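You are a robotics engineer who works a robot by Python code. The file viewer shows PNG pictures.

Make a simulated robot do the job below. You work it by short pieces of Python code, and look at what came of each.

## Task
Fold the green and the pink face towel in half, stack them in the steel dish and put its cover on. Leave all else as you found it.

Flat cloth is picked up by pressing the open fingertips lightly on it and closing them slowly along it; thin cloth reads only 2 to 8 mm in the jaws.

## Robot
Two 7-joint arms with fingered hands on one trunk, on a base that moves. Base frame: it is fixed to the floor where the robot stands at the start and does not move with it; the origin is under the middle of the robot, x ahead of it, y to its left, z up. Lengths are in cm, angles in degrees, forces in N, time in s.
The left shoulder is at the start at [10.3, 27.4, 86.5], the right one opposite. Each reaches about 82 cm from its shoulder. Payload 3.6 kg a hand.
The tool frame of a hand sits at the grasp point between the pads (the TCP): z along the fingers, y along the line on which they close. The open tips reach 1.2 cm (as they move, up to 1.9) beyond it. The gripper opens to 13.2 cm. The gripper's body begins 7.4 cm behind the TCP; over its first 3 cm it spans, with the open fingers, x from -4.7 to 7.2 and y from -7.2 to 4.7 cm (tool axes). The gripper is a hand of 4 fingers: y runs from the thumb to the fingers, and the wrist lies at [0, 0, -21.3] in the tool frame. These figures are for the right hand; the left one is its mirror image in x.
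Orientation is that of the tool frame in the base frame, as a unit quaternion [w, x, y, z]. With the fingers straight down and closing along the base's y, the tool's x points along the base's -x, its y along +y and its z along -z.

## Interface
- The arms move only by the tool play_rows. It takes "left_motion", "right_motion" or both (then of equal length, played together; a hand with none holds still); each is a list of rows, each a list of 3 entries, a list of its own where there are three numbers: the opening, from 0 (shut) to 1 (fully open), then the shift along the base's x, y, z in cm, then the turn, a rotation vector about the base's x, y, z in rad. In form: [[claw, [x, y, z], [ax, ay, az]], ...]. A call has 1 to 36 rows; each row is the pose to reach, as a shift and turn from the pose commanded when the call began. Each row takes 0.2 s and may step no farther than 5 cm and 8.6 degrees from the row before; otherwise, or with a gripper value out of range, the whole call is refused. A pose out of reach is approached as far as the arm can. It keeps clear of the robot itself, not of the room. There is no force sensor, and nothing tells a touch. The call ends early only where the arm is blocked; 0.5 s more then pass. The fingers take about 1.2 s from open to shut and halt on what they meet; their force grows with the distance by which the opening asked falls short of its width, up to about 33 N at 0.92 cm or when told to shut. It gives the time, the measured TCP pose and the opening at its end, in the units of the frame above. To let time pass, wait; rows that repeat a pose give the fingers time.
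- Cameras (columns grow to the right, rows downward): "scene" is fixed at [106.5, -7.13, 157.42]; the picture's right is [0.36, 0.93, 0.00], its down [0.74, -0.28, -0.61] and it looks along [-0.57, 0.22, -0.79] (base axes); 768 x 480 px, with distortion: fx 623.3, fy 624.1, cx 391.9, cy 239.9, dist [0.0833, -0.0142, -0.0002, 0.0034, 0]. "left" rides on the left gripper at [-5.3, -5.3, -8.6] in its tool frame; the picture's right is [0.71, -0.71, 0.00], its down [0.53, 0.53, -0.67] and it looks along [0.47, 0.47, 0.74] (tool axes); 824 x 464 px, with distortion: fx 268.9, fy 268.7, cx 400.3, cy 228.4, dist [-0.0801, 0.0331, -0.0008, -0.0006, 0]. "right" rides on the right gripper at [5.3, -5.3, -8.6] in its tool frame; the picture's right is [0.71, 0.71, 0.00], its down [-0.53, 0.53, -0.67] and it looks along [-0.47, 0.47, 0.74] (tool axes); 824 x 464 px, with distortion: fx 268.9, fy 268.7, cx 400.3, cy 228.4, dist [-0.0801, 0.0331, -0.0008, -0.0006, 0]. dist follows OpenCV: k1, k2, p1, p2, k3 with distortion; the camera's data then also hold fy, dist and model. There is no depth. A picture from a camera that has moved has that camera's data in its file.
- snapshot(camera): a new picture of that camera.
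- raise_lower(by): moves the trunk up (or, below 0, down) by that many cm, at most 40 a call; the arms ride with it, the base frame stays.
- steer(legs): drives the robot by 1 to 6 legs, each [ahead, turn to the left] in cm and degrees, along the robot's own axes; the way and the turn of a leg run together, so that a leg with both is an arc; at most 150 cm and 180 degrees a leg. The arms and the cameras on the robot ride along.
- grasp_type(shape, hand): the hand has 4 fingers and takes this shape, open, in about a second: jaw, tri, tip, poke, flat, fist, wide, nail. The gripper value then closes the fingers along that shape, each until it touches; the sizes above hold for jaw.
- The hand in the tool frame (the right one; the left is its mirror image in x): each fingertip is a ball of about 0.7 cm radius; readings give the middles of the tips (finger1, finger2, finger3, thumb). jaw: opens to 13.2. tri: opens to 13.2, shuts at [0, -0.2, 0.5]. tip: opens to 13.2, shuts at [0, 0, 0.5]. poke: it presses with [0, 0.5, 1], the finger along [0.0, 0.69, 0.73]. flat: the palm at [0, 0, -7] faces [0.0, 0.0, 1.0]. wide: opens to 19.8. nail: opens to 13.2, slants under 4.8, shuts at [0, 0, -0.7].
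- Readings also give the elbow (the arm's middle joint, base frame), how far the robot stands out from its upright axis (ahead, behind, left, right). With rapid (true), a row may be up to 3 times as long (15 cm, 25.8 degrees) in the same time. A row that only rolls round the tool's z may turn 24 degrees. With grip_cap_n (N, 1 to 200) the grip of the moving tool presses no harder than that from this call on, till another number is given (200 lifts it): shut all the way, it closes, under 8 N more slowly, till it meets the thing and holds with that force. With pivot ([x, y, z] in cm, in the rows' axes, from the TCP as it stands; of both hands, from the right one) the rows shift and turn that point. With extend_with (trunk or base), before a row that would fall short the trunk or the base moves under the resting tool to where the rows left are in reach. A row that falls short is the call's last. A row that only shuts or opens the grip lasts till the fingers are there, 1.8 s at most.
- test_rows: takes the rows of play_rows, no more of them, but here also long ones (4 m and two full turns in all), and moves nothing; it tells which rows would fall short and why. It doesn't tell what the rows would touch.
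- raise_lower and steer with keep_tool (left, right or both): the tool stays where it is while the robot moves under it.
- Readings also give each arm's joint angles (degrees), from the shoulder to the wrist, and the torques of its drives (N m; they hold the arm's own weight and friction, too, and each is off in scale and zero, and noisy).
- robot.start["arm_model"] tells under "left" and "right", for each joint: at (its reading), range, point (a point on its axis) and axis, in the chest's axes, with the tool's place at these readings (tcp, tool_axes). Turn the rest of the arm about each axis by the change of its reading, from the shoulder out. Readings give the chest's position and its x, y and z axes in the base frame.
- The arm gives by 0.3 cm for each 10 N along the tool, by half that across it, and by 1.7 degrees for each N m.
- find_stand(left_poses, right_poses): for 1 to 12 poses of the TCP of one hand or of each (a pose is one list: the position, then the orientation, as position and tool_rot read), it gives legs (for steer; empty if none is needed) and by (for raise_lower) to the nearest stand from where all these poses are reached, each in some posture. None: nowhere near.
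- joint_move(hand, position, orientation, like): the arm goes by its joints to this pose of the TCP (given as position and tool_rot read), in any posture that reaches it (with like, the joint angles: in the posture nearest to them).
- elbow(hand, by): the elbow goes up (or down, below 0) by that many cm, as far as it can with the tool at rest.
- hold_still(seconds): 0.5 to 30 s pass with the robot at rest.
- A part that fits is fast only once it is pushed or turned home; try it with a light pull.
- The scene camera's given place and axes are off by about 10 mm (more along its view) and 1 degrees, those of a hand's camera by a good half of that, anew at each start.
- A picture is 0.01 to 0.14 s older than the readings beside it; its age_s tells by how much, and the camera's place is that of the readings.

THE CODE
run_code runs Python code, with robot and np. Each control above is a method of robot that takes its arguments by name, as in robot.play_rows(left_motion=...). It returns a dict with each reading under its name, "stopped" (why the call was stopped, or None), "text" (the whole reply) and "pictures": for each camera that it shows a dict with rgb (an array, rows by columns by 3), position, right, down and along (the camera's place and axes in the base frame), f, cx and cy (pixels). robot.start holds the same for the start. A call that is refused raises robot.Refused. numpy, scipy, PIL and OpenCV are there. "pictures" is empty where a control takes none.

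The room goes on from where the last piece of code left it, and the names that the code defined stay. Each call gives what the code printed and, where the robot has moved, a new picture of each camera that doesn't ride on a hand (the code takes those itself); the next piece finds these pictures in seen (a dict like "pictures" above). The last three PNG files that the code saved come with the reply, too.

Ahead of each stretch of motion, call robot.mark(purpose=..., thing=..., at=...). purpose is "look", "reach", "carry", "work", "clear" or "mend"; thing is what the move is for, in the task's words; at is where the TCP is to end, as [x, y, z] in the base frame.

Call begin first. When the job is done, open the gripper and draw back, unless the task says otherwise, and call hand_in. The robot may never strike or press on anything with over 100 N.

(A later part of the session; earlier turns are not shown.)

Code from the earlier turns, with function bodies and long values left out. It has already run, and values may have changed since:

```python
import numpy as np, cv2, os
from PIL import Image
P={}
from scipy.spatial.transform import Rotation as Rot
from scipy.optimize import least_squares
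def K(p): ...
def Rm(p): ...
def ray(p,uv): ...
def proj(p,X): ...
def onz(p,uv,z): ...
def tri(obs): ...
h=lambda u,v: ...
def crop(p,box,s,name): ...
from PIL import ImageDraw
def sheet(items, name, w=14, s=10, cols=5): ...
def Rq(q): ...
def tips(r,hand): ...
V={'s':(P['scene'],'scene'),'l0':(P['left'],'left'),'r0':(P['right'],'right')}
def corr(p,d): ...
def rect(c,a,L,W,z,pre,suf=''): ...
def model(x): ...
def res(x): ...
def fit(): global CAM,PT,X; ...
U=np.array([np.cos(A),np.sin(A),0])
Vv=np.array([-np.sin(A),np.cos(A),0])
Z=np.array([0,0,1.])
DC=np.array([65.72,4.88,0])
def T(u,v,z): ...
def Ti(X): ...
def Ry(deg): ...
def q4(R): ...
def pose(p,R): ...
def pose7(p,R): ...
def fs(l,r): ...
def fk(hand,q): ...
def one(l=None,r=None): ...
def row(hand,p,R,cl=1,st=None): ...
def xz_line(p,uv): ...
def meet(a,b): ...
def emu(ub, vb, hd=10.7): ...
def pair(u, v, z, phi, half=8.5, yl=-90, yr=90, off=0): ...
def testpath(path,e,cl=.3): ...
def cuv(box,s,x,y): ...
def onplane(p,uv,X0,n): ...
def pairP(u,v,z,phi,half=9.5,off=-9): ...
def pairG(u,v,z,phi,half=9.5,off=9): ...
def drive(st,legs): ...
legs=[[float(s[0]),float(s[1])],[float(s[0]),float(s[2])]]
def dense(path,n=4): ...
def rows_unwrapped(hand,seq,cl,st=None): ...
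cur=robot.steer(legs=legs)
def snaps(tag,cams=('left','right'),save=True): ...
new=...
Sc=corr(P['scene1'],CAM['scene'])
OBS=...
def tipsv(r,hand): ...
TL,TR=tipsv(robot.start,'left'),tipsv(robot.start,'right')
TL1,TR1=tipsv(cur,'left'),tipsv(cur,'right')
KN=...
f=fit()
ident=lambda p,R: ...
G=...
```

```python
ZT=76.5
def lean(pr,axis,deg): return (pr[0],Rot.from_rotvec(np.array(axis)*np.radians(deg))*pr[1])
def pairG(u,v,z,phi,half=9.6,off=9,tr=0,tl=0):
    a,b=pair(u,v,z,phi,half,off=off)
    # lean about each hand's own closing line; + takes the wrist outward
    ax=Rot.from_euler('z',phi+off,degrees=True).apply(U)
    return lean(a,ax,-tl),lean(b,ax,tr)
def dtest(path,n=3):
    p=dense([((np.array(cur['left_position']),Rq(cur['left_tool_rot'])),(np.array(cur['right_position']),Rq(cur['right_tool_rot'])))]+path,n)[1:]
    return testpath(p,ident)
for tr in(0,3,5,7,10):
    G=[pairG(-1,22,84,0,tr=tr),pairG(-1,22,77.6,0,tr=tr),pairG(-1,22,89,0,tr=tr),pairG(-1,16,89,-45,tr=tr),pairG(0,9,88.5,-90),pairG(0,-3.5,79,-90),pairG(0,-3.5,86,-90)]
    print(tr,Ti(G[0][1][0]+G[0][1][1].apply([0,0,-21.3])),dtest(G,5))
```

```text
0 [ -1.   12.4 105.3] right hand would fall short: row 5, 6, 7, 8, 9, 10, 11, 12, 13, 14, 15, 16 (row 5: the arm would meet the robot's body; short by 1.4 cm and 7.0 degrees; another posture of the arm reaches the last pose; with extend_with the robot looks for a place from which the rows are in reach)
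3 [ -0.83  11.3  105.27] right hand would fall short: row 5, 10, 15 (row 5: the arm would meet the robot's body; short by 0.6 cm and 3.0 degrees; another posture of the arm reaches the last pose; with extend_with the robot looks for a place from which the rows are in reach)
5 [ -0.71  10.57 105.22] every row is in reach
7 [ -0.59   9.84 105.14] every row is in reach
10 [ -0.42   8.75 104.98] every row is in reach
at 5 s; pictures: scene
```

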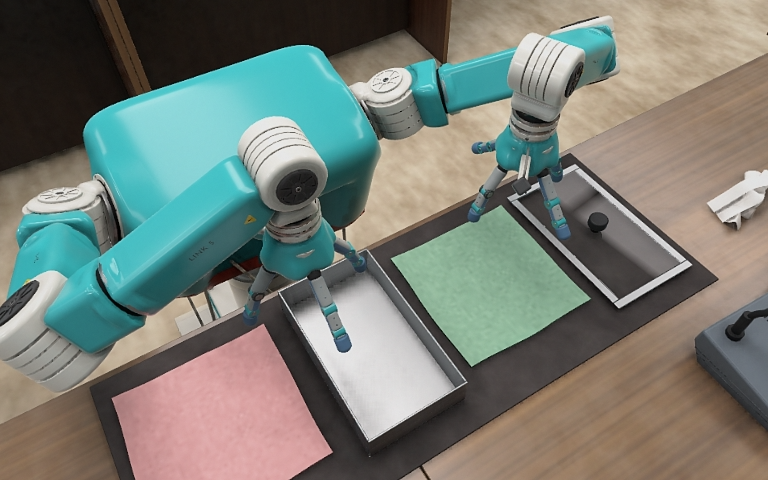

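```python
from scipy.spatial.transform import Slerp
from scipy.interpolate import PchipInterpolator
def mask(p,col):
    a=cv2.GaussianBlur(p['rgb'],(0,0),.6).astype(int);r,g,b=a[...,0],a[...,1],a[...,2]
    return ((g-r>14)&(g-b>8)&(r>85)) if col=='g' else ((r-g>25)&(abs(g-b)<12)&(r>140))
def ortho(p,z,ur=(-18,20),vr=(-38,54),s=14,grid=True):
    # top view in table axes: +u up, +v to the left
    us=np.arange(ur[1],ur[0],-1/s);vs=np.arange(vr[1],vr[0],-1/s)
    VV,UU=np.meshgrid(vs,us);Xw=DC+UU[...,None]*U+VV[...,None]*Vv+z*Z
    Xc=(Xw-p['position'])@Rm(p);x=Xc[...,0]/Xc[...,2];y=Xc[...,1]/Xc[...,2];r2=x*x+y*y;k1,k2,p1,p2,k3=p['dist']
    c=1+k1*r2+k2*r2*r2;xd=x*c+2*p1*x*y+p2*(r2+2*x*x);yd=y*c+p1*(r2+2*y*y)+2*p2*x*y
    mx=(xd*p['f']+p['cx']).astype('f4');my=(yd*p['fy']+p['cy']).astype('f4');mx[Xc[...,2]<.1]=-9
    im=Image.fromarray(cv2.remap(p['rgb'],mx,my,cv2.INTER_CUBIC));d=ImageDraw.Draw(im,'RGBA')
    if grid:
        for u in range(int(np.ceil(ur[0]/5)*5),int(ur[1])+1,5): yy=(ur[1]-u)*s;d.line([(0,yy),(im.width,yy)],fill=(255,255,0,70));d.text((2,yy),str(u),fill='yellow')
        for v in range(int(np.ceil(vr[0]/5)*5),int(vr[1])+1,5): xx=(vr[1]-v)*s;d.line([(xx,0),(xx,im.height)],fill=(255,255,0,70));d.text((xx+2,2),str(v),fill='yellow')
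    return im
S0=corr(P['scene'],CAM['scene']);ortho(S0,76.8,s=17).save('a.png')
for col in'gp':
    m=mask(P['scene'],col).astype('u1');cs=cv2.findContours(m,cv2.RETR_EXTERNAL,cv2.CHAIN_APPROX_NONE)[0];c=max(cs,key=cv2.contourArea)[:,0]
    W=np.array([Ti(onz(S0,tuple(map(float,q)),76.8)) for q in c]);vc=22 if col=='g' else -22
    for v in vc+np.array([-9.6,-5,0,5,9.6]):
        w=W[abs(W[:,1]-v)<.5];print(col,v,w[w[:,0]<0,0].mean().round(2),w[w[:,0]>0,0].mean().round(2))
    w=W[abs(W[:,0]+1)<1.5];print('side edges',w[w[:,1]<vc,1].mean(),w[w[:,1]>vc,1].mean())
CMD={hd:(np.array(cur[hd+'_position']),Rq(cur[hd+'_tool_rot']),1.0) for hd in('left','right')}
def caps(hand,p,R,g):
    sx=1 if hand=='right' else -1;t=.7+6.6*g;L=[]
    for s in(1,-1):
        L+=[([s*3.8,0,-7.1],[s*9.7,0,-1.0],.95),([0,s*3.8,-7.1],[0,s*(3.8+t)/2+s*.6,-3.5],.95),([0,s*(3.8+t)/2+s*.6,-3.5],[0,s*t,.5],.85)]
    L+=[([0,0,-11],[0,0,-22],4.8),([sx*3,-3,-13],[sx*5.9,-5.9,-9.5],1.9)]
    return [(p+R.apply(np.linspace(a,b,9)),r) for a,b,r in L]
def handgap(a,b):
    return min(np.linalg.norm(x[:,None]-y[None],axis=2).min()-r-s for x,r in caps('left',*a) for y,s in caps('right',*b))
def dishgap(hand,a):
    g=9
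    for x,r in caps(hand,*a):
        q=np.array([Ti(k) for k in x]);du=abs(q[:,0])-12.8;dv=abs(q[:,1]+.05)-7.35
        dh=np.where((du<0)&(dv<0),-np.maximum(du,dv),np.hypot(np.maximum(du,0),np.maximum(dv,0)))
        g=min(g,(np.hypot(dh,np.maximum(q[:,2]-81.35,0))-r-.1).min())
    return g
def sm(t): t=np.clip(t,0,1);return t*t*(3-2*t)
def ease(n,a=.25):
    t=(np.arange(n)+.5)/n;w=np.minimum(1,np.minimum(t,1-t)/a+.15);return np.cumsum(w)/w.sum()
def slerp(R1,R2,t): return Rot.from_rotvec((R2*R1.inv()).as_rotvec()*t)*R1
def torows(hand,seq):
    p0,R0_,_=CMD[hand]
    return [[float(g),list(map(float,p-p0)),list(map(float,(R*R0_.inv()).as_rotvec()))] for p,R,g in seq]
def check(L=None,R=None):
    kw={}
    for hd,s in(('left',L),('right',R)):
        if s is None: continue
        kw[hd+'_motion']=torows(hd,s);q=[CMD[hd]]+list(s)
        print(hd,'step',max(np.linalg.norm(a[0]-b[0]) for a,b in zip(q,q[1:])).round(2),np.degrees(max((a[1]*b[1].inv()).magnitude() for a,b in zip(q,q[1:]))).round(1),'dish gap',np.array([dishgap(hd,a) for a in s]).round(1))
    n=len(L or R);print('hand gap',np.array([handgap(a,b) for a,b in zip(L or [CMD['left']]*n,R or [CMD['right']]*n)]).round(1))
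    print('\n'.join(l for l in robot.test_rows(**kw)['text'].split('\n') if 'fingertips' not in l))
def play(L=None,R=None,**kw):
    global cur
    for hd,s in(('left',L),('right',R)):
        if s is not None: kw[hd+'_motion']=torows(hd,s)
    cur=robot.play_rows(**kw)
    for hd,s in(('left',L),('right',R)):
        if s is not None: CMD[hd]=s[-1]
    print('t',cur['time'],'stopped',cur['stopped']);state()
    if cur['stopped']: print(cur['text'])
    return cur
def state():
    for hd in('left','right'):
        p=np.array(cur[hd+'_position'])
        print(hd,Ti(p),'err',p-CMD[hd][0],np.degrees((Rq(cur[hd+'_tool_rot'])*CMD[hd][1].inv()).as_rotvec()),'gap',cur[hd+'_finger_gap'],'\n  tips',cur[hd+'_fingertips'],'\n  tq',cur[hd+'_joint torques'],'q',cur[hd+'_joint angles'])
```

```text
g 12.4 -12.05 9.8
g 17.0 -11.76 10.08
g 22.0 -11.75 10.4
g 27.0 -11.61 10.21
g 31.6 -11.64 10.16
side edges 10.79870389918639 32.98908018207193
p -31.6 -12.2 1.0
p -27.0 -11.9 4.0
p -22.0 -11.87 7.2
p -17.0 -11.76 10.03
p -12.4 -11.81 9.97
side edges -33.19213952175595 -11.21785179567422
at 5 s; pictures: a.png
```

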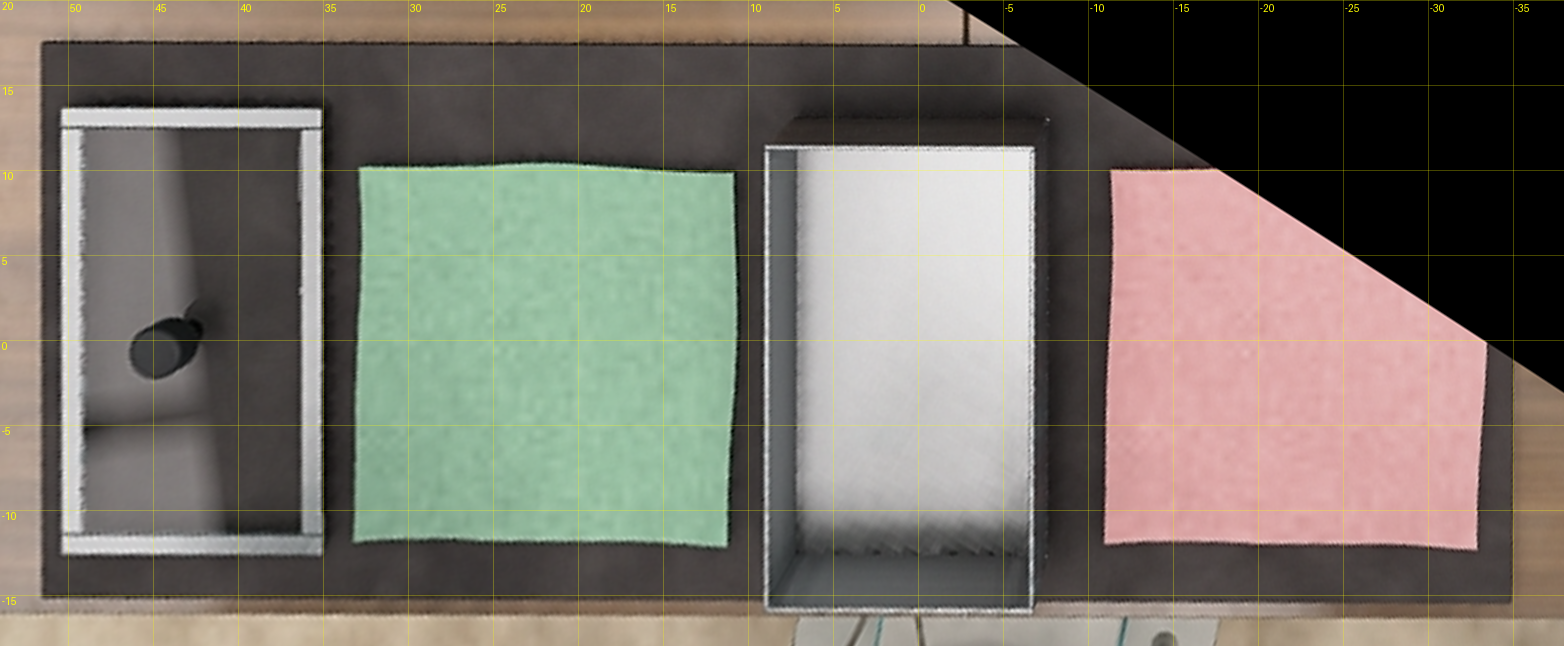

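```python
def hp(u,v,z,yaw,leanx=0,leany=0):
    # yaw against the table; lean about the tool's y (leany) or x (leanx)
    return T(u,v,z),Ry(10.7+yaw)*Rot.from_euler('yx',[leany,leanx],degrees=True)
for s in(5,-5): p,R_=hp(-1,12.5,78,97,leany=s);print(s,Ti(p+R_.apply([0,0,-21.3])))
GL=lambda z:hp(-.75,31.4,z,-77); GR=lambda z:hp(-1.1,12.45,z,97,leany=5)
if Ti(GR(78)[0]+GR(78)[1].apply([0,0,-21.3]))[1]>12.45: GR=lambda z:hp(-1.1,12.45,z,97,leany=-5)
G0=.33
n=19;L=[];Rr=[];er=np.r_[ease(15,.2),np.ones(n-15)]
for i in range(n):
    t=(i+1)/n
    for hd,out,goal in(('left',L,GL(80.3)),('right',Rr,GR(80.3))):
        p0,R_,g=CMD[hd];a=sm(t/.88) if hd=='left' else sm(t/.88)**1.25
        p=p0+(goal[0]-p0)*a;p[2]=p0[2]+(goal[0][2]-p0[2])*sm((t-.25)/.75)**(1 if hd=='left' else 1.5)
        out.append((p,slerp(R_,goal[1],er[i]),1+(G0-1)*sm(t/.7)))
check(L,Rr);print([round(dishgap('right',GR(z)+(G0,)),2) for z in(80,79,78,77.6)],handgap(GL(78)+(0,),GR(78)+(0,)))
```

```text
5 [-1.23 14.34 99.22]
-5 [-0.77 10.66 99.22]
left step 1.09 5.9 dish gap [9 9 9 9 9 9 9 9 9 9 9 9 9 9 9 9 9 9 9]
right step 2.18 7.6 dish gap [9.  9.  9.  9.  9.  9.  9.  9.  9.  8.2 7.  5.5 4.5 3.8 3.6 3.3 2.6 2.1
 1.9]
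hand gap [17.9 18.3 18.7 18.2 17.6 15.8 13.6 11.4  9.4  7.6  6.2  4.7  3.5  2.6
  2.1  1.8  1.7  1.7  1.7]
every row is in reach
[np.float64(1.76), np.float64(1.12), np.float64(0.47), np.float64(0.27)] 1.7051609269267012
at 5 s; pictures: scene
```

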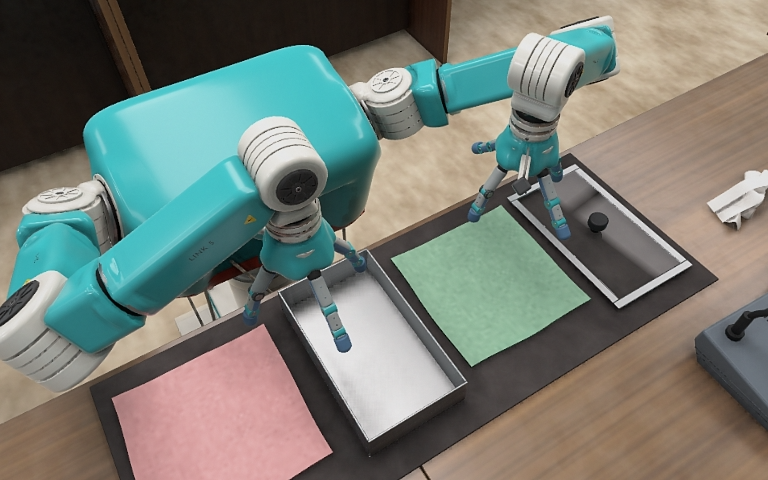

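```python
robot.mark(purpose='reach',thing='green face towel',at=list(map(float,GL(77.9)[0])))
play(L,Rr);snaps('2');snaps('2',['scene'],False)
```

```text
t 10.6 stopped None
left [-0.83 31.34 80.53] err [-0.06 -0.07  0.23] [-0.23  0.28  0.06] gap 4.33 
  tips [[-9.47, -0.02, -0.81], [-0.06, 2.86, 0.45], [9.61, 0.03, -0.88], [0.01, -2.79, 0.53]] 
  tq [9.42, 2.43, 5.2, -1.66, 0.07, -0.04, 0.05] q [102.4, 89.4, -60.0, 114.7, 112.4, -102.0, 66.8]
right [-1.05 12.42 80.64] err [ 0.05 -0.02  0.34] [-0.15 -0.07  0.05] gap 4.31 
  tips [[9.51, -0.01, -0.84], [0.04, 2.97, 0.4], [-9.47, -0.01, -0.85], [0.0, -2.93, 0.49]] 
  tq [12.27, 7.29, 4.4, -2.55, 0.03, 0.02, -0.05] q [136.5, 11.9, -83.8, 62.4, 121.9, -85.3, -109.4]
at 11 s; pictures: scene, left.png, right.png
```

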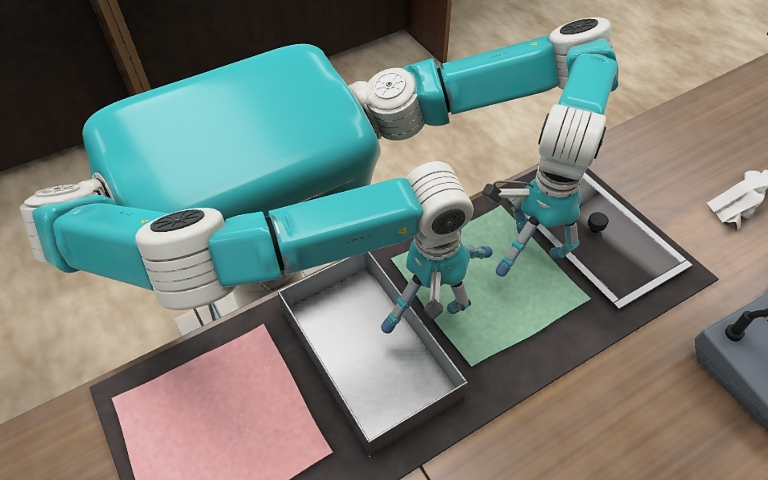

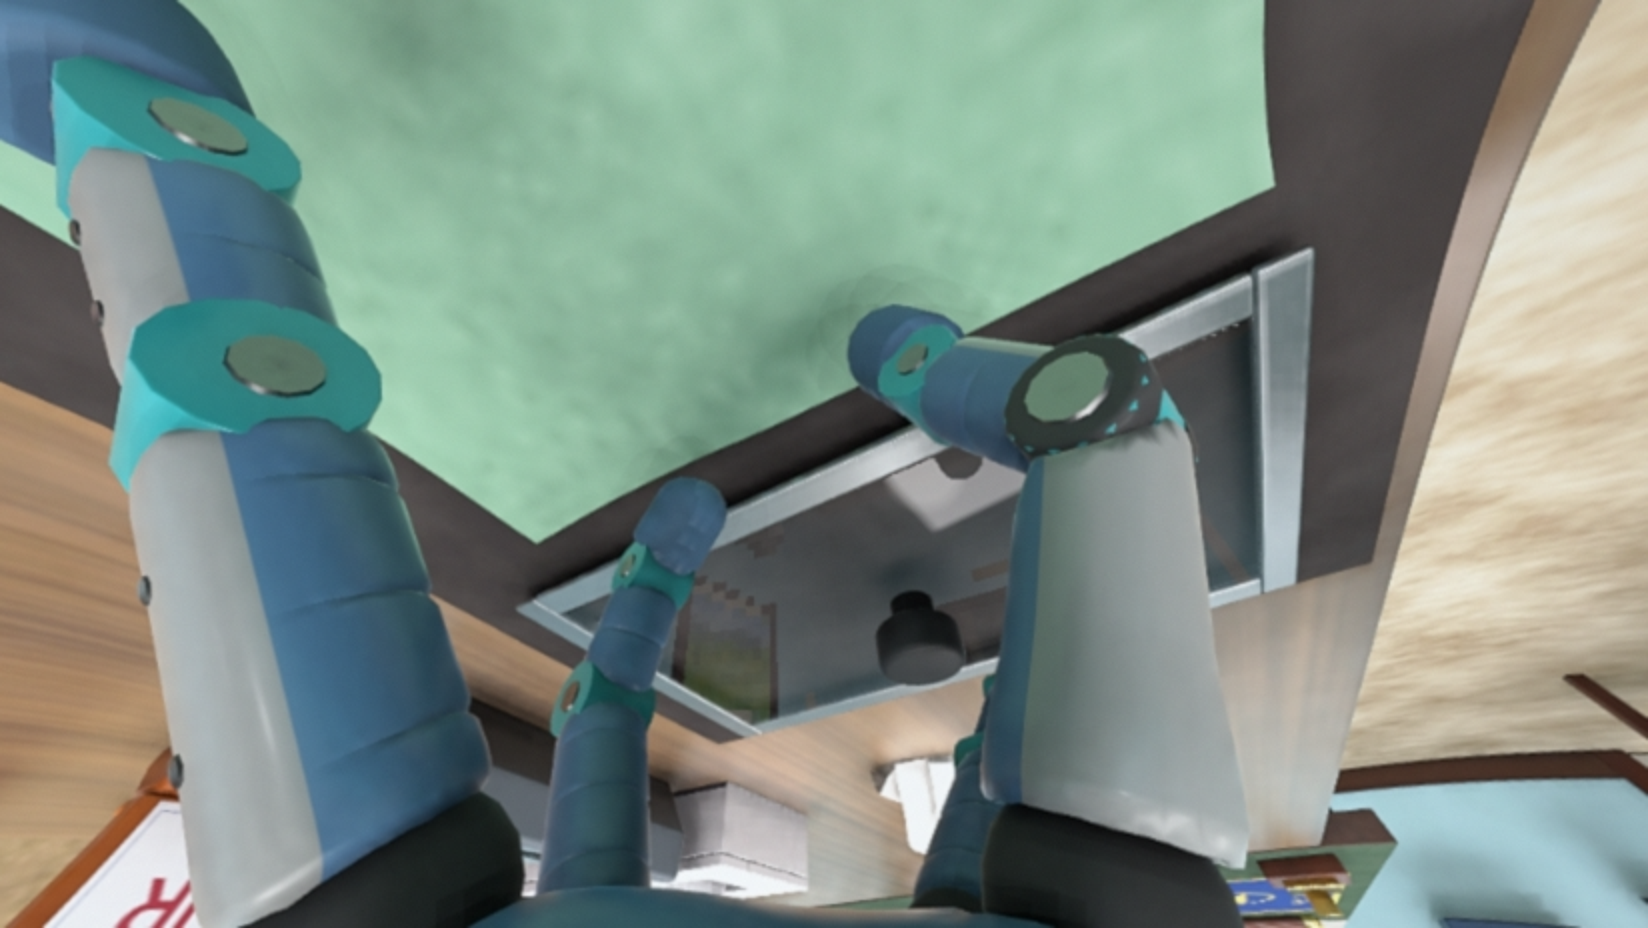

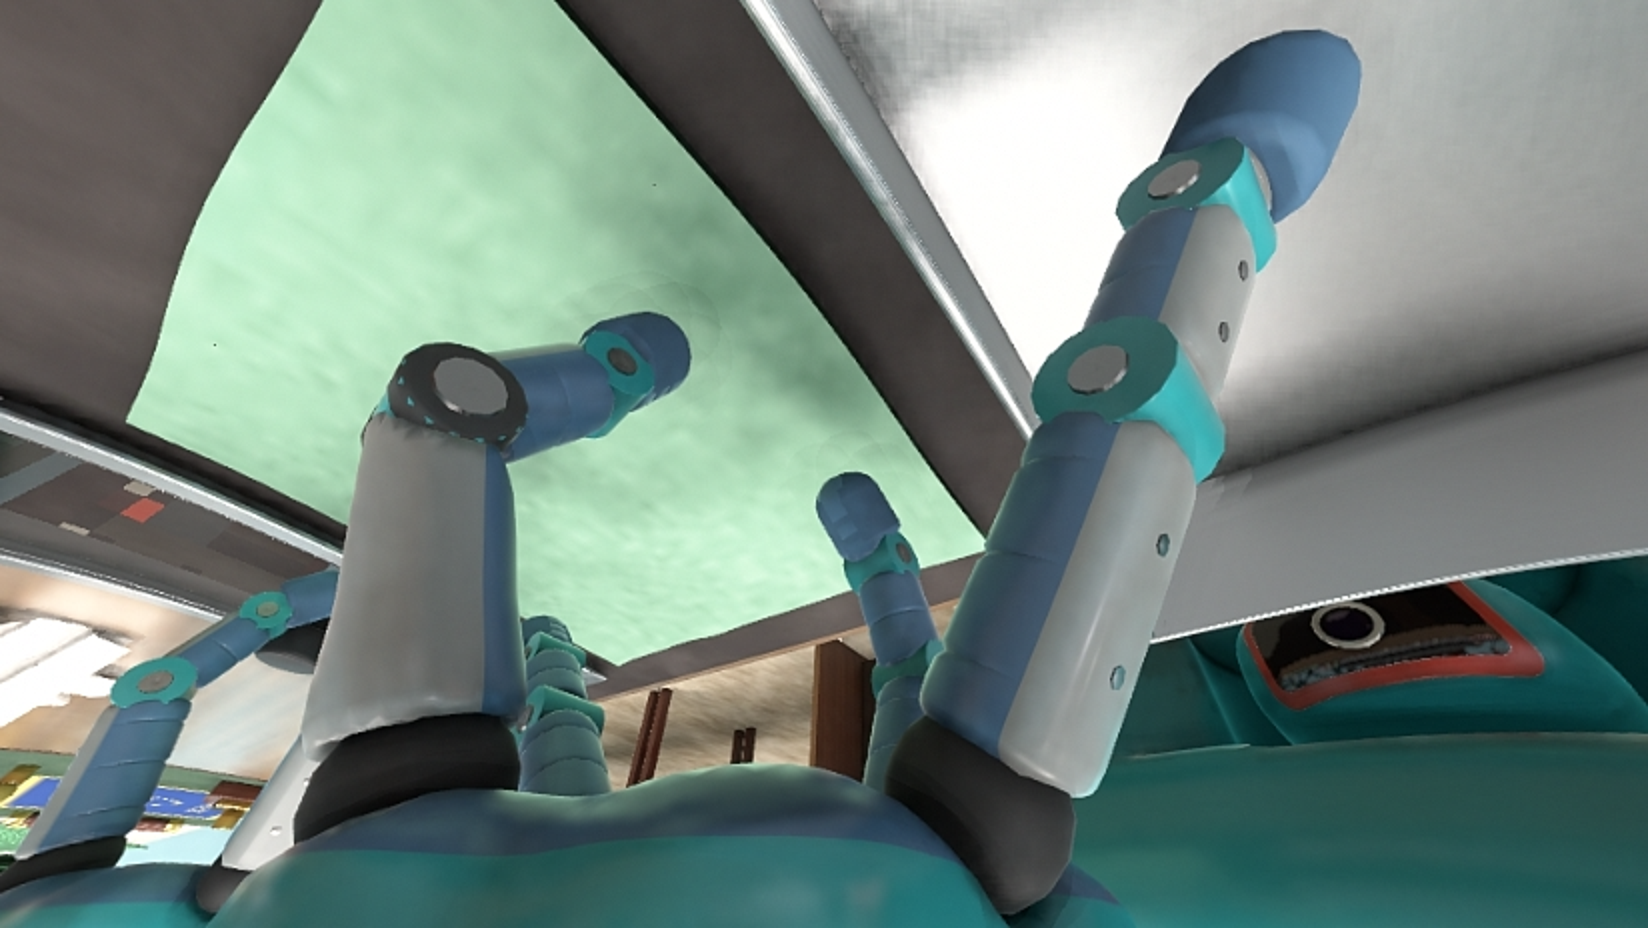

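```python
for k in('left2','right2','scene2'):
    s=P[k]['st'];print(s['time'],Ti(s['left_position']),Ti(s['right_position']),s['chest position'],s['left_joint torques'],s['right_joint torques'],P[k]['age_s'])
V['l2']=(P['left2'],'left');V['r2']=(P['right2'],'right')
new=[('l2','gN+',1276,187),('l2','gF+',536,545),('l2','cN-',1312,247),('l2','cN+',1296,583),('l2','cF-',516,608),('l2','cF+',760,735),('l2','mN+',1373,561),('l2','mF+',721,743),
('r2','gF+',125,422),('r2','gN+',619,667)]
sheet([(v+n,V[v][0],h(a,b)) for v,n,a,b in new],'a.png',cols=5,w=12)
for v,n,a,b in new: print(v,n,proj(corr(V[v][0],CAM[V[v][1]]),PT[n])[0]-h(a,b))
ortho(corr(P['left2'],CAM['left']),76.8,(-18,18),(5,54),18).save('b.png');ortho(corr(P['right2'],CAM['right']),76.8,(-18,18),(-5,40),18).save('c.png')
```

```text
Traceback (most recent call last):
  File "code20", line 3, in <module>
    s=P[k]['st'];print(s['time'],Ti(s['left_position']),Ti(s['right_position']),s['chest position'],s['left_joint torques'],s['right_joint torques'],P[k]['age_s'])
                       ~^^^^^^^^
KeyError: 'time'
at 11 s; pictures: none, as the robot has not moved
```

```python
print(P['left2']['st'],P['left2']['position'],cur['chest position'],cur['chest axes'])
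print(CMD['left'][0]+CMD['left'][1].apply([-5.3,-5.3,-8.6]),np.array(cur['left_position'])+Rq(cur['left_tool_rot']).apply([-5.3,-5.3,-8.6]))
print(P['right2']['position'],np.array(cur['right_position'])+Rq(cur['right_tool_rot']).apply([5.3,-5.3,-8.6]))
for hd,sx in(('left',-1),('right',1)): print(Rq(robot.start[hd+'_tool_rot']).inv().apply(P[hd]['position']-robot.start[hd+'_position']),Rq(cur[hd+'_tool_rot']).inv().apply(P[hd+'2']['position']-cur[hd+'_position']))
V['l2']=(P['left2'],'left');V['r2']=(P['right2'],'right')
new=[('l2','gN+',1276,187),('l2','gF+',536,545),('l2','cN-',1312,247),('l2','cN+',1296,583),('l2','cF-',516,608),('l2','cF+',760,735),('l2','mN+',1373,561),('l2','mF+',721,743),
('r2','gF+',125,422),('r2','gN+',619,667)]
sheet([(v+n,V[v][0],h(a,b)) for v,n,a,b in new],'a.png',cols=5,w=12)
for v,n,a,b in new: print(v,n,proj(corr(V[v][0],CAM[V[v][1]]),PT[n])[0]-h(a,b))
ortho(corr(P['left2'],CAM['left']),76.8,(-18,18),(5,54),18).save('b.png');ortho(corr(P['right2'],CAM['right']),76.8,(-18,18),(-5,40),18).save('c.png')
```

```text
{'stopped': None, 'taken': ''} [56.32 28.67 89.13] [27.72, -3.81, 84.99] [[0.9458, 0.165, -0.2796], [-0.1719, 0.9851, 0.0], [0.2754, 0.0481, 0.9601]]
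[56.43 28.61 88.9 ] [56.42 28.57 89.17]
[69.17 12.69 88.59] [69.26 12.78 88.76]
[-5.21 -5.29 -8.7 ] [-5.17 -5.35 -8.56]
[ 5.43 -5.47 -8.51] [ 5.38 -5.19 -8.43]
l2 gN+ [-5.61  3.37]
l2 gF+ [0.47 0.61]
l2 cN- [-5.1   2.18]
l2 cN+ [-3.78  0.72]
l2 cF- [ 1.34 -0.72]
l2 cF+ [-5.56  0.3 ]
l2 mN+ [-2.52  3.24]
l2 mF+ [-3.35  2.19]
r2 gF+ [-11.79  -4.11]
r2 gN+ [-2.78 -2.29]
at 11 s; pictures: a.png, b.png, c.png
```

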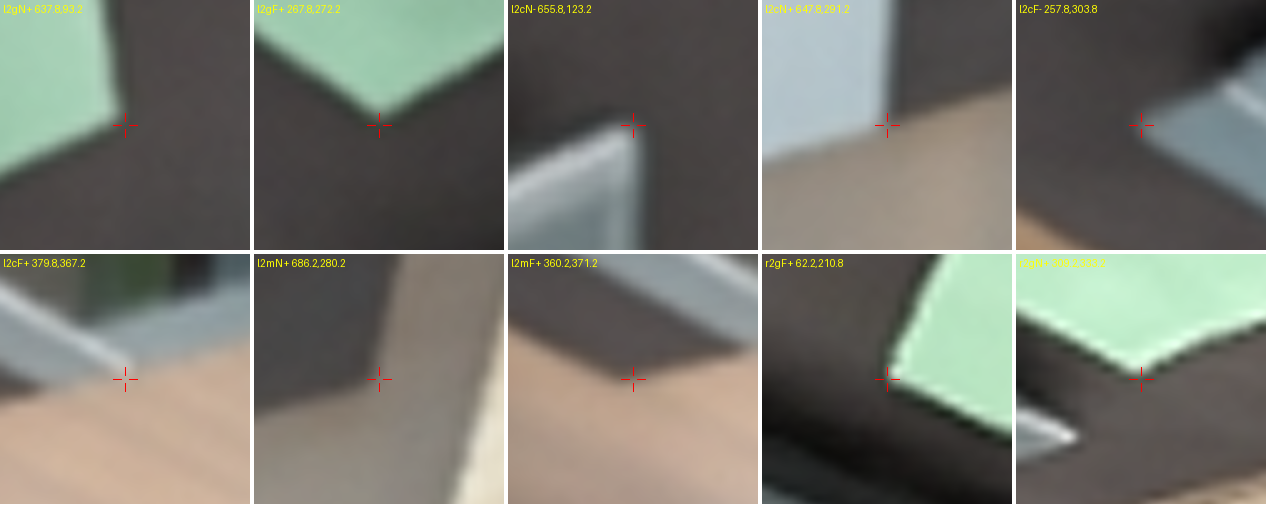

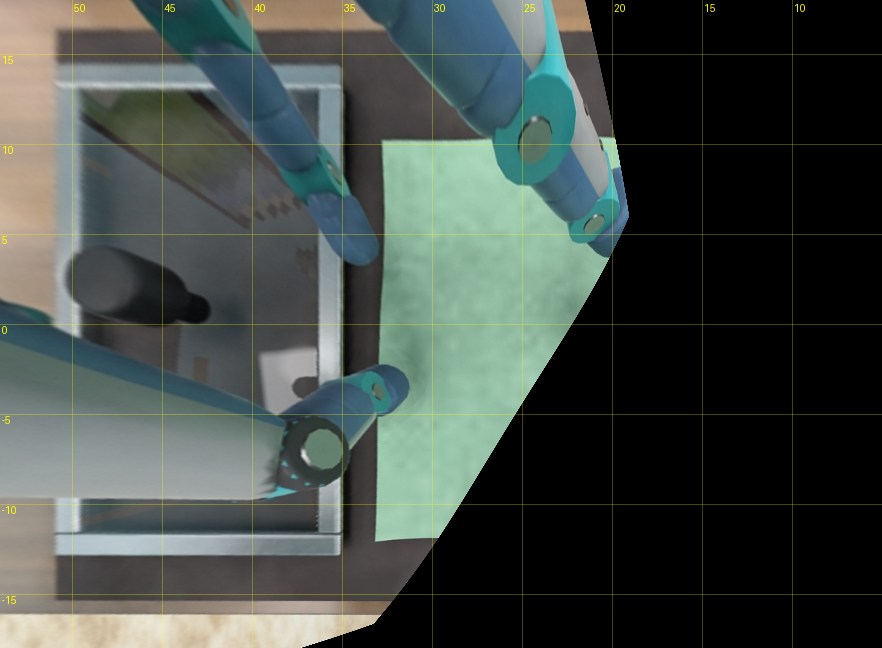

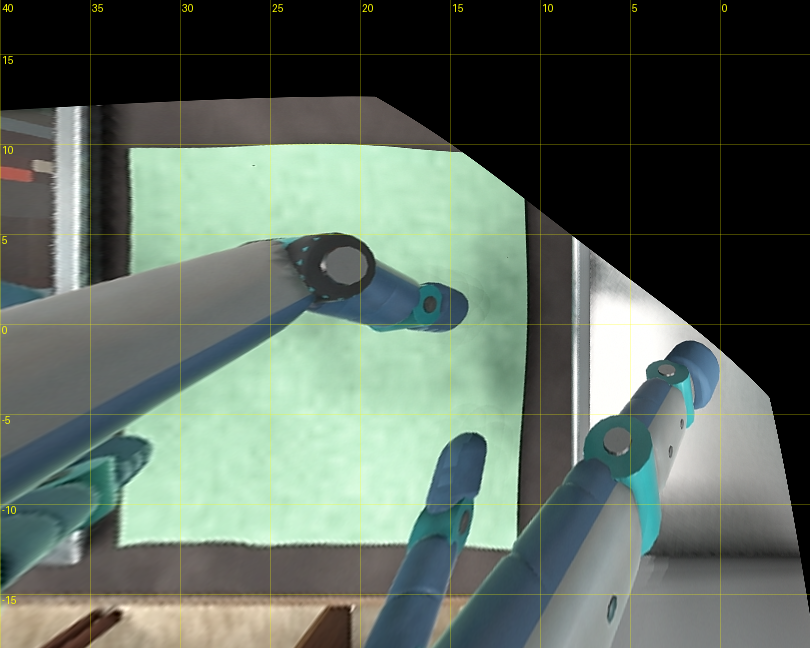

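```python
OBS+=[('l2','gN+',637.2,92.8,1.3),('l2','gF+',267.8,272.0,1),('l2','cN-',656.3,122.7,1.5),('l2','cN+',648.0,291.3,1.2),('l2','cF-',256.8,303.8,1.2),('l2','mN+',685.6,280.8,1),('l2','mF+',359.4,371.7,1),
('r2','gF+',62.0,210.9,1.3),('r2','gN+',309.2,333.2,1)]
def resB(x):
    cam,pts=model(x[:52]);W={k:corr(p,cam[c]) for k,(p,c) in V.items()};r=[]
    hv=[k for k in V if V[k][1]!='scene']
    for i,k in enumerate(hv): W[k]=corr(W[k],x[53+6*i:59+6*i]);r+=list(x[53+6*i:59+6*i]/[.08,.08,.08,.12,.12,.12])
    for n in pts:
        if n[0] in'pg': pts[n][2]+=x[52]
    r.append(x[52]/.15)
    for v,n,a,b,s in OBS: r+=list((proj(W[v],pts[n])[0]-[a,b])/s)
    for v,X_,a,b,s in KN: r+=list((proj(W[v],X_)[0]-[a,b])/s)
    r+=list(x[:6]/[.7,.7,1.2,.7,.7,.7])+list(x[6:12]/[.4,.4,.7,.5,.5,.5])+list(x[12:18]/[.4,.4,.7,.5,.5,.5])
    return np.array(r)
def fit():
    global X,CAM,PT
    nh=sum(V[k][1]!='scene' for k in V)
    f=least_squares(resB,np.r_[X[:52],np.zeros(1+6*nh)],loss='soft_l1',f_scale=1.5);X=f.x;CAM,PT=model(X[:52])
    sd=np.sqrt(np.diag(np.linalg.inv(f.jac.T@f.jac)))
    print('rms',np.sqrt(np.mean(f.fun**2)),CAM);print('zt',X[18],'+-',sd[18],'cloth top',X[18]+.3+X[52]);print('dish',Ti(np.r_[X[19:21],0]),X[22:25],np.degrees(X[21]),sd[19:25]);print('cover',Ti(np.r_[X[25:27],0]),X[28:31],np.degrees(X[27]),sd[25:31])
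    for n in ['pN-','pN+','pF-','pF+','gN-','gN+','gF-','gF+']: print(n,Ti(PT[n]))
    return f
f=fit();print(abs(f.fun).max())
```

```text
rms 0.46908866227705764 {'scene': array([-0.2 ,  1.12,  0.1 ,  0.5 ,  0.16,  0.33]), 'left': array([ 0.31, -0.37,  0.62, -0.34,  0.49,  0.36]), 'right': array([ 0.77,  0.06, -0.38,  0.25,  0.2 , -0.46])}
zt 76.31009561698782 +- 0.13031471278104162 cloth top 76.85687875735543
dish [-0.02 -0.08  0.  ] [25.83 14.91  5.  ] 10.551320694641936 [0.07 0.06 0.   0.1  0.08 0.1 ]
cover [ 0.59 42.4   0.  ] [26.11 15.26  0.86] 10.555790048310245 [0.09 0.12 0.   0.1  0.1  0.09]
pN- [-12.39 -32.91  76.61]
pN+ [-12.   -10.97  76.61]
pF- [  9.7  -33.26  76.61]
pF+ [ 10.04 -11.32  76.61]
gN- [-12.19  11.22  76.61]
gN+ [-11.94  33.18  76.61]
gF- [ 9.86 10.82 76.61]
gF+ [10.12 32.83 76.61]
1.9220314938573357
at 11 s; pictures: none, as the robot has not moved
```

```python
GL=lambda z:hp(-.83,31.35,z,-77); GR=lambda z:hp(-1.2,12.45,z,97,leany=-5)
def line(hand,goal,n,g=None,e=None):
    p0,R_,g0=CMD[hand];g=g0 if g is None else g;e=ease(n) if e is None else e
    return [(p0+(goal[0]-p0)*t,slerp(R_,goal[1],t),g0+(g-g0)*t) for t in e]
e=np.array([.2,.5,.75,.9,1])
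play(line('left',GL(77.7),5,e=e),line('right',GR(77.62),5,e=e));print(cur['chest position']);snaps('3')
```

```text
t 11.9 stopped None
left [-0.94 31.39 77.93] err [-0.11  0.02  0.23] [0.03 0.25 0.13] gap 4.36 
  tips [[-9.47, -0.02, -0.81], [0.01, 2.78, 0.49], [9.61, 0.03, -0.88], [0.01, -2.79, 0.53]] 
  tq [7.95, 2.97, 4.5, -1.33, 0.02, 0.21, 0.02] q [99.5, 90.2, -60.7, 117.2, 110.3, -98.6, 67.0]
right [-1.14 12.4  77.91] err [ 0.07 -0.04  0.29] [-0.15 -0.07  0.05] gap 4.31 
  tips [[9.51, -0.01, -0.84], [0.05, 2.83, 0.48], [-9.47, -0.01, -0.85], [0.0, -2.93, 0.49]] 
  tq [11.39, 5.91, 4.21, -2.6, 0.07, 0.2, -0.08] q [135.9, 12.1, -86.9, 65.6, 122.5, -81.2, -108.5]
[27.63, -3.83, 84.85]
at 12 s; pictures: scene, left.png, right.png
```

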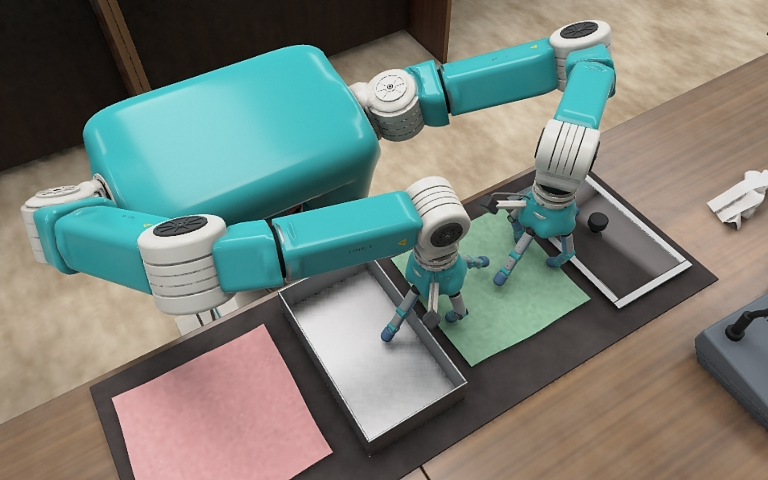

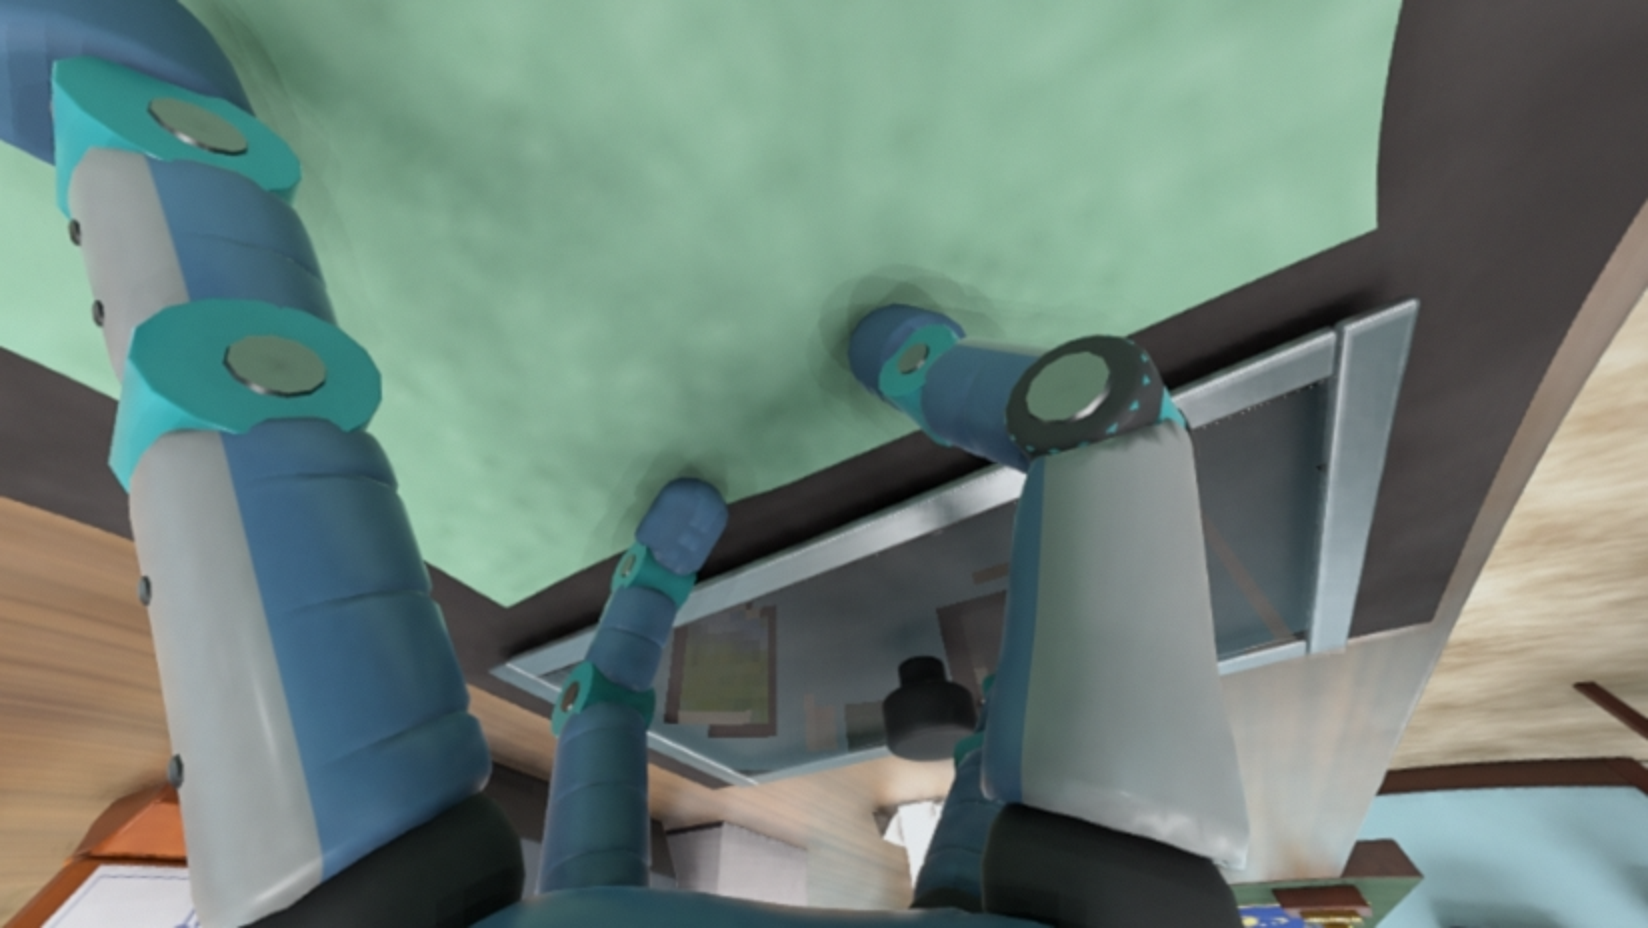

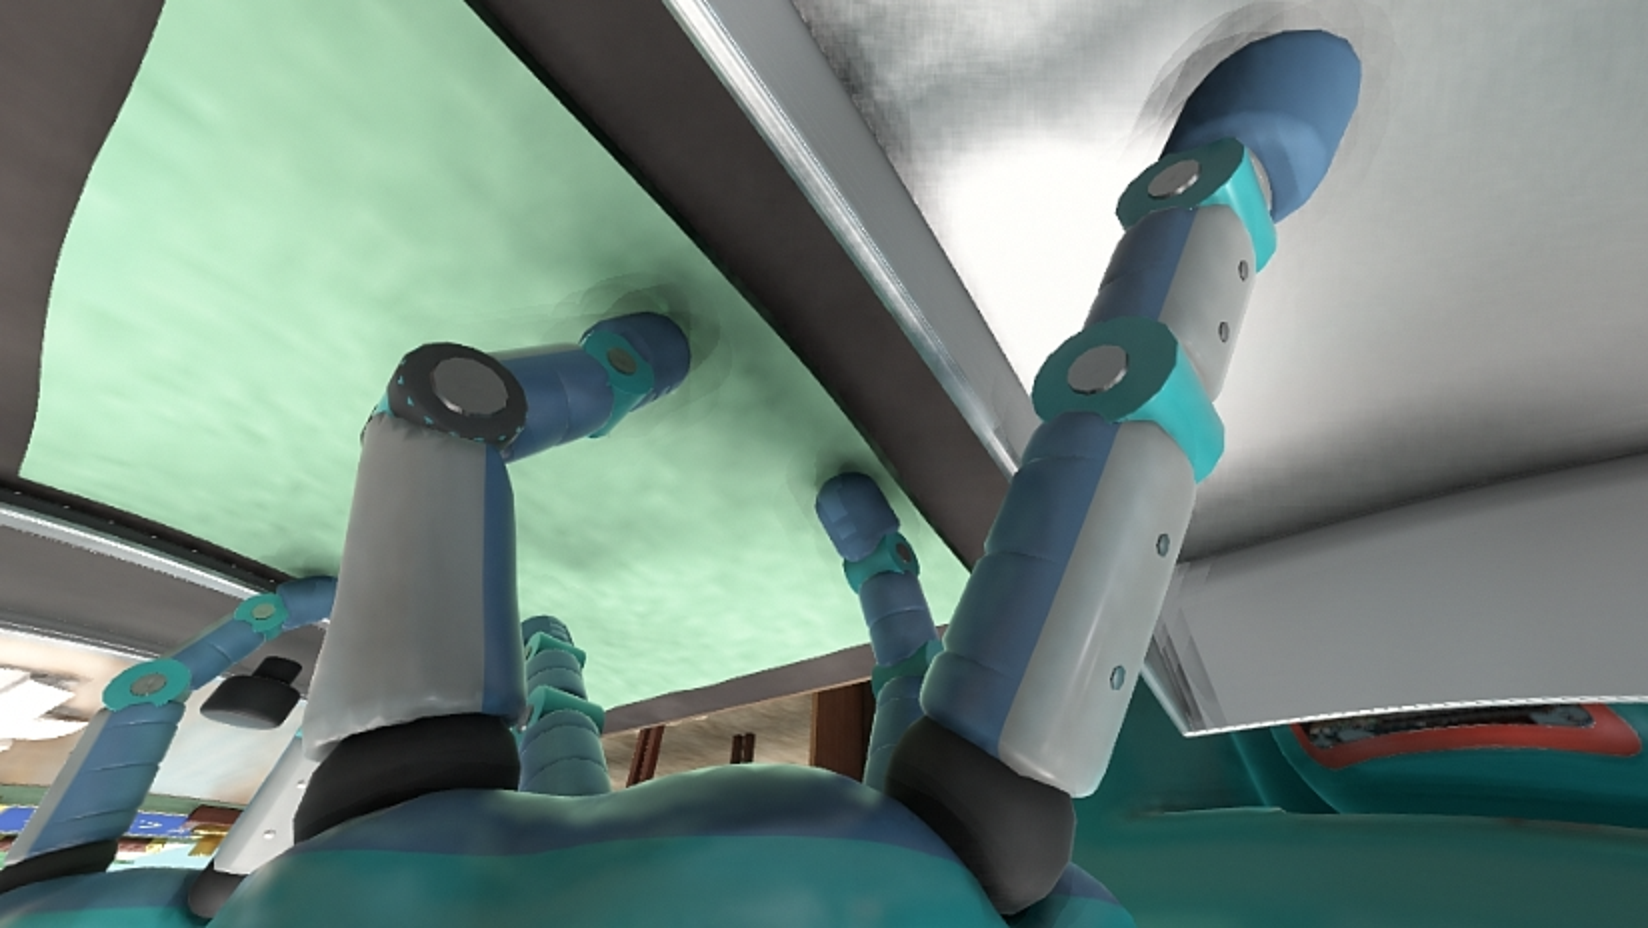

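```python
def jac(hand,q,st):
    Cx=np.array(st['chest axes']).T;p0,_,_=fk(hand,q);J=[]
    for i in range(7):
        q2=np.array(q,float);q2[i]+=.01;J.append(Cx@(fk(hand,q2)[0]-p0)/np.radians(.01)/100)
    return np.array(J)
def force(hand,tq0,st=None):
    st=st or cur;J=jac(hand,st[hand+'_joint angles'],st);d=np.array(st[hand+'_joint torques'])-tq0
    return np.linalg.lstsq(J,-d,rcond=None)[0],float(-(J[:,2]@d)/(J[:,2]@J[:,2])),J[:,2]
TQ={'left':np.array([9.42,2.43,5.2,-1.66,.07,-.04,.05]),'right':np.array([12.27,7.29,4.4,-2.55,.03,.02,-.05])}
for hd in TQ: print(force(hd,TQ[hd]))
for hd in TQ:
    a=P[hd+'2']['rgb'];b=P[hd+'3']['rgb']
    for nm,(x,y) in({'left':[('f2',(328,283)),('th',(456,180))],'right':[('f2',(448,277)),('th',(311,181)),('outer',(587,91))]}[hd]):
        ga=cv2.cvtColor(a,cv2.COLOR_RGB2GRAY)[y-9:y+10,x-9:x+10].astype('f4');gb=cv2.cvtColor(b,cv2.COLOR_RGB2GRAY)[y-9:y+10,x-9:x+10].astype('f4')
        try: print(hd,nm,cv2.findTransformECC(ga,gb,np.eye(2,3,dtype='f4'),cv2.MOTION_TRANSLATION,(3,100,1e-5),None,1)[1][:,2])
        except Exception as e: print('x')
```

```text
(array([ 0.5 , -1.37,  2.96]), 3.1883057071483343, array([ 0.33,  0.1 ,  0.28, -0.09,  0.  , -0.  , -0.  ]))
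(array([ 0.07, -2.43,  2.86]), 2.4481453311261365, array([ 0.37,  0.28,  0.26, -0.16,  0.01,  0.02,  0.  ]))
left f2 [-0.08  0.03]
left th [0.92 0.12]
right f2 [0.02 0.04]
x
right outer [-0.14  0.16]
at 12 s; pictures: none, as the robot has not moved
```

```python
n=10;gs=np.linspace(G0,0,n+1)[1:]
L=[GL(77.6)+(G0,)]+[GL(77.6)+(g,) for g in gs];Rr=[GR(77.52)+(G0,)]+[GR(77.52)+(g,) for g in gs]
play(L,Rr);snaps('4')
for hd in TQ: print(force(hd,TQ[hd])[:2])
```

```text
t 17.0 stopped None
left [-1.05 31.27 77.82] err [-0.2  -0.12  0.22] [0.03 0.25 0.13] gap 0.0 
  tips [[-8.81, -0.01, -0.27], [0.01, 0.42, 0.39], [9.03, 0.02, -0.44], [0.02, -0.44, 0.52]] 
  tq [8.31, 2.26, 4.48, -0.97, 0.3, 0.0, 0.05] q [99.4, 90.1, -60.7, 117.3, 110.3, -98.6, 67.2]
right [-1.12 12.41 77.86] err [ 0.08 -0.02  0.34] [-0.24  0.    0.05] gap 0.54 
  tips [[8.6, 0.0, -0.16], [0.01, 0.24, 0.04], [-8.04, -0.01, 0.04], [0.06, -0.34, 0.37]] 
  tq [12.42, 5.85, 4.43, -2.38, 0.25, 0.54, -0.05] q [135.8, 12.1, -87.0, 65.5, 122.4, -81.3, -108.5]
(array([1.35, 0.45, 2.69]), 3.158270976203084)
(array([ 0.95, -2.77,  1.43]), 1.1567777954490945)
at 17 s; pictures: scene, left.png, right.png
```

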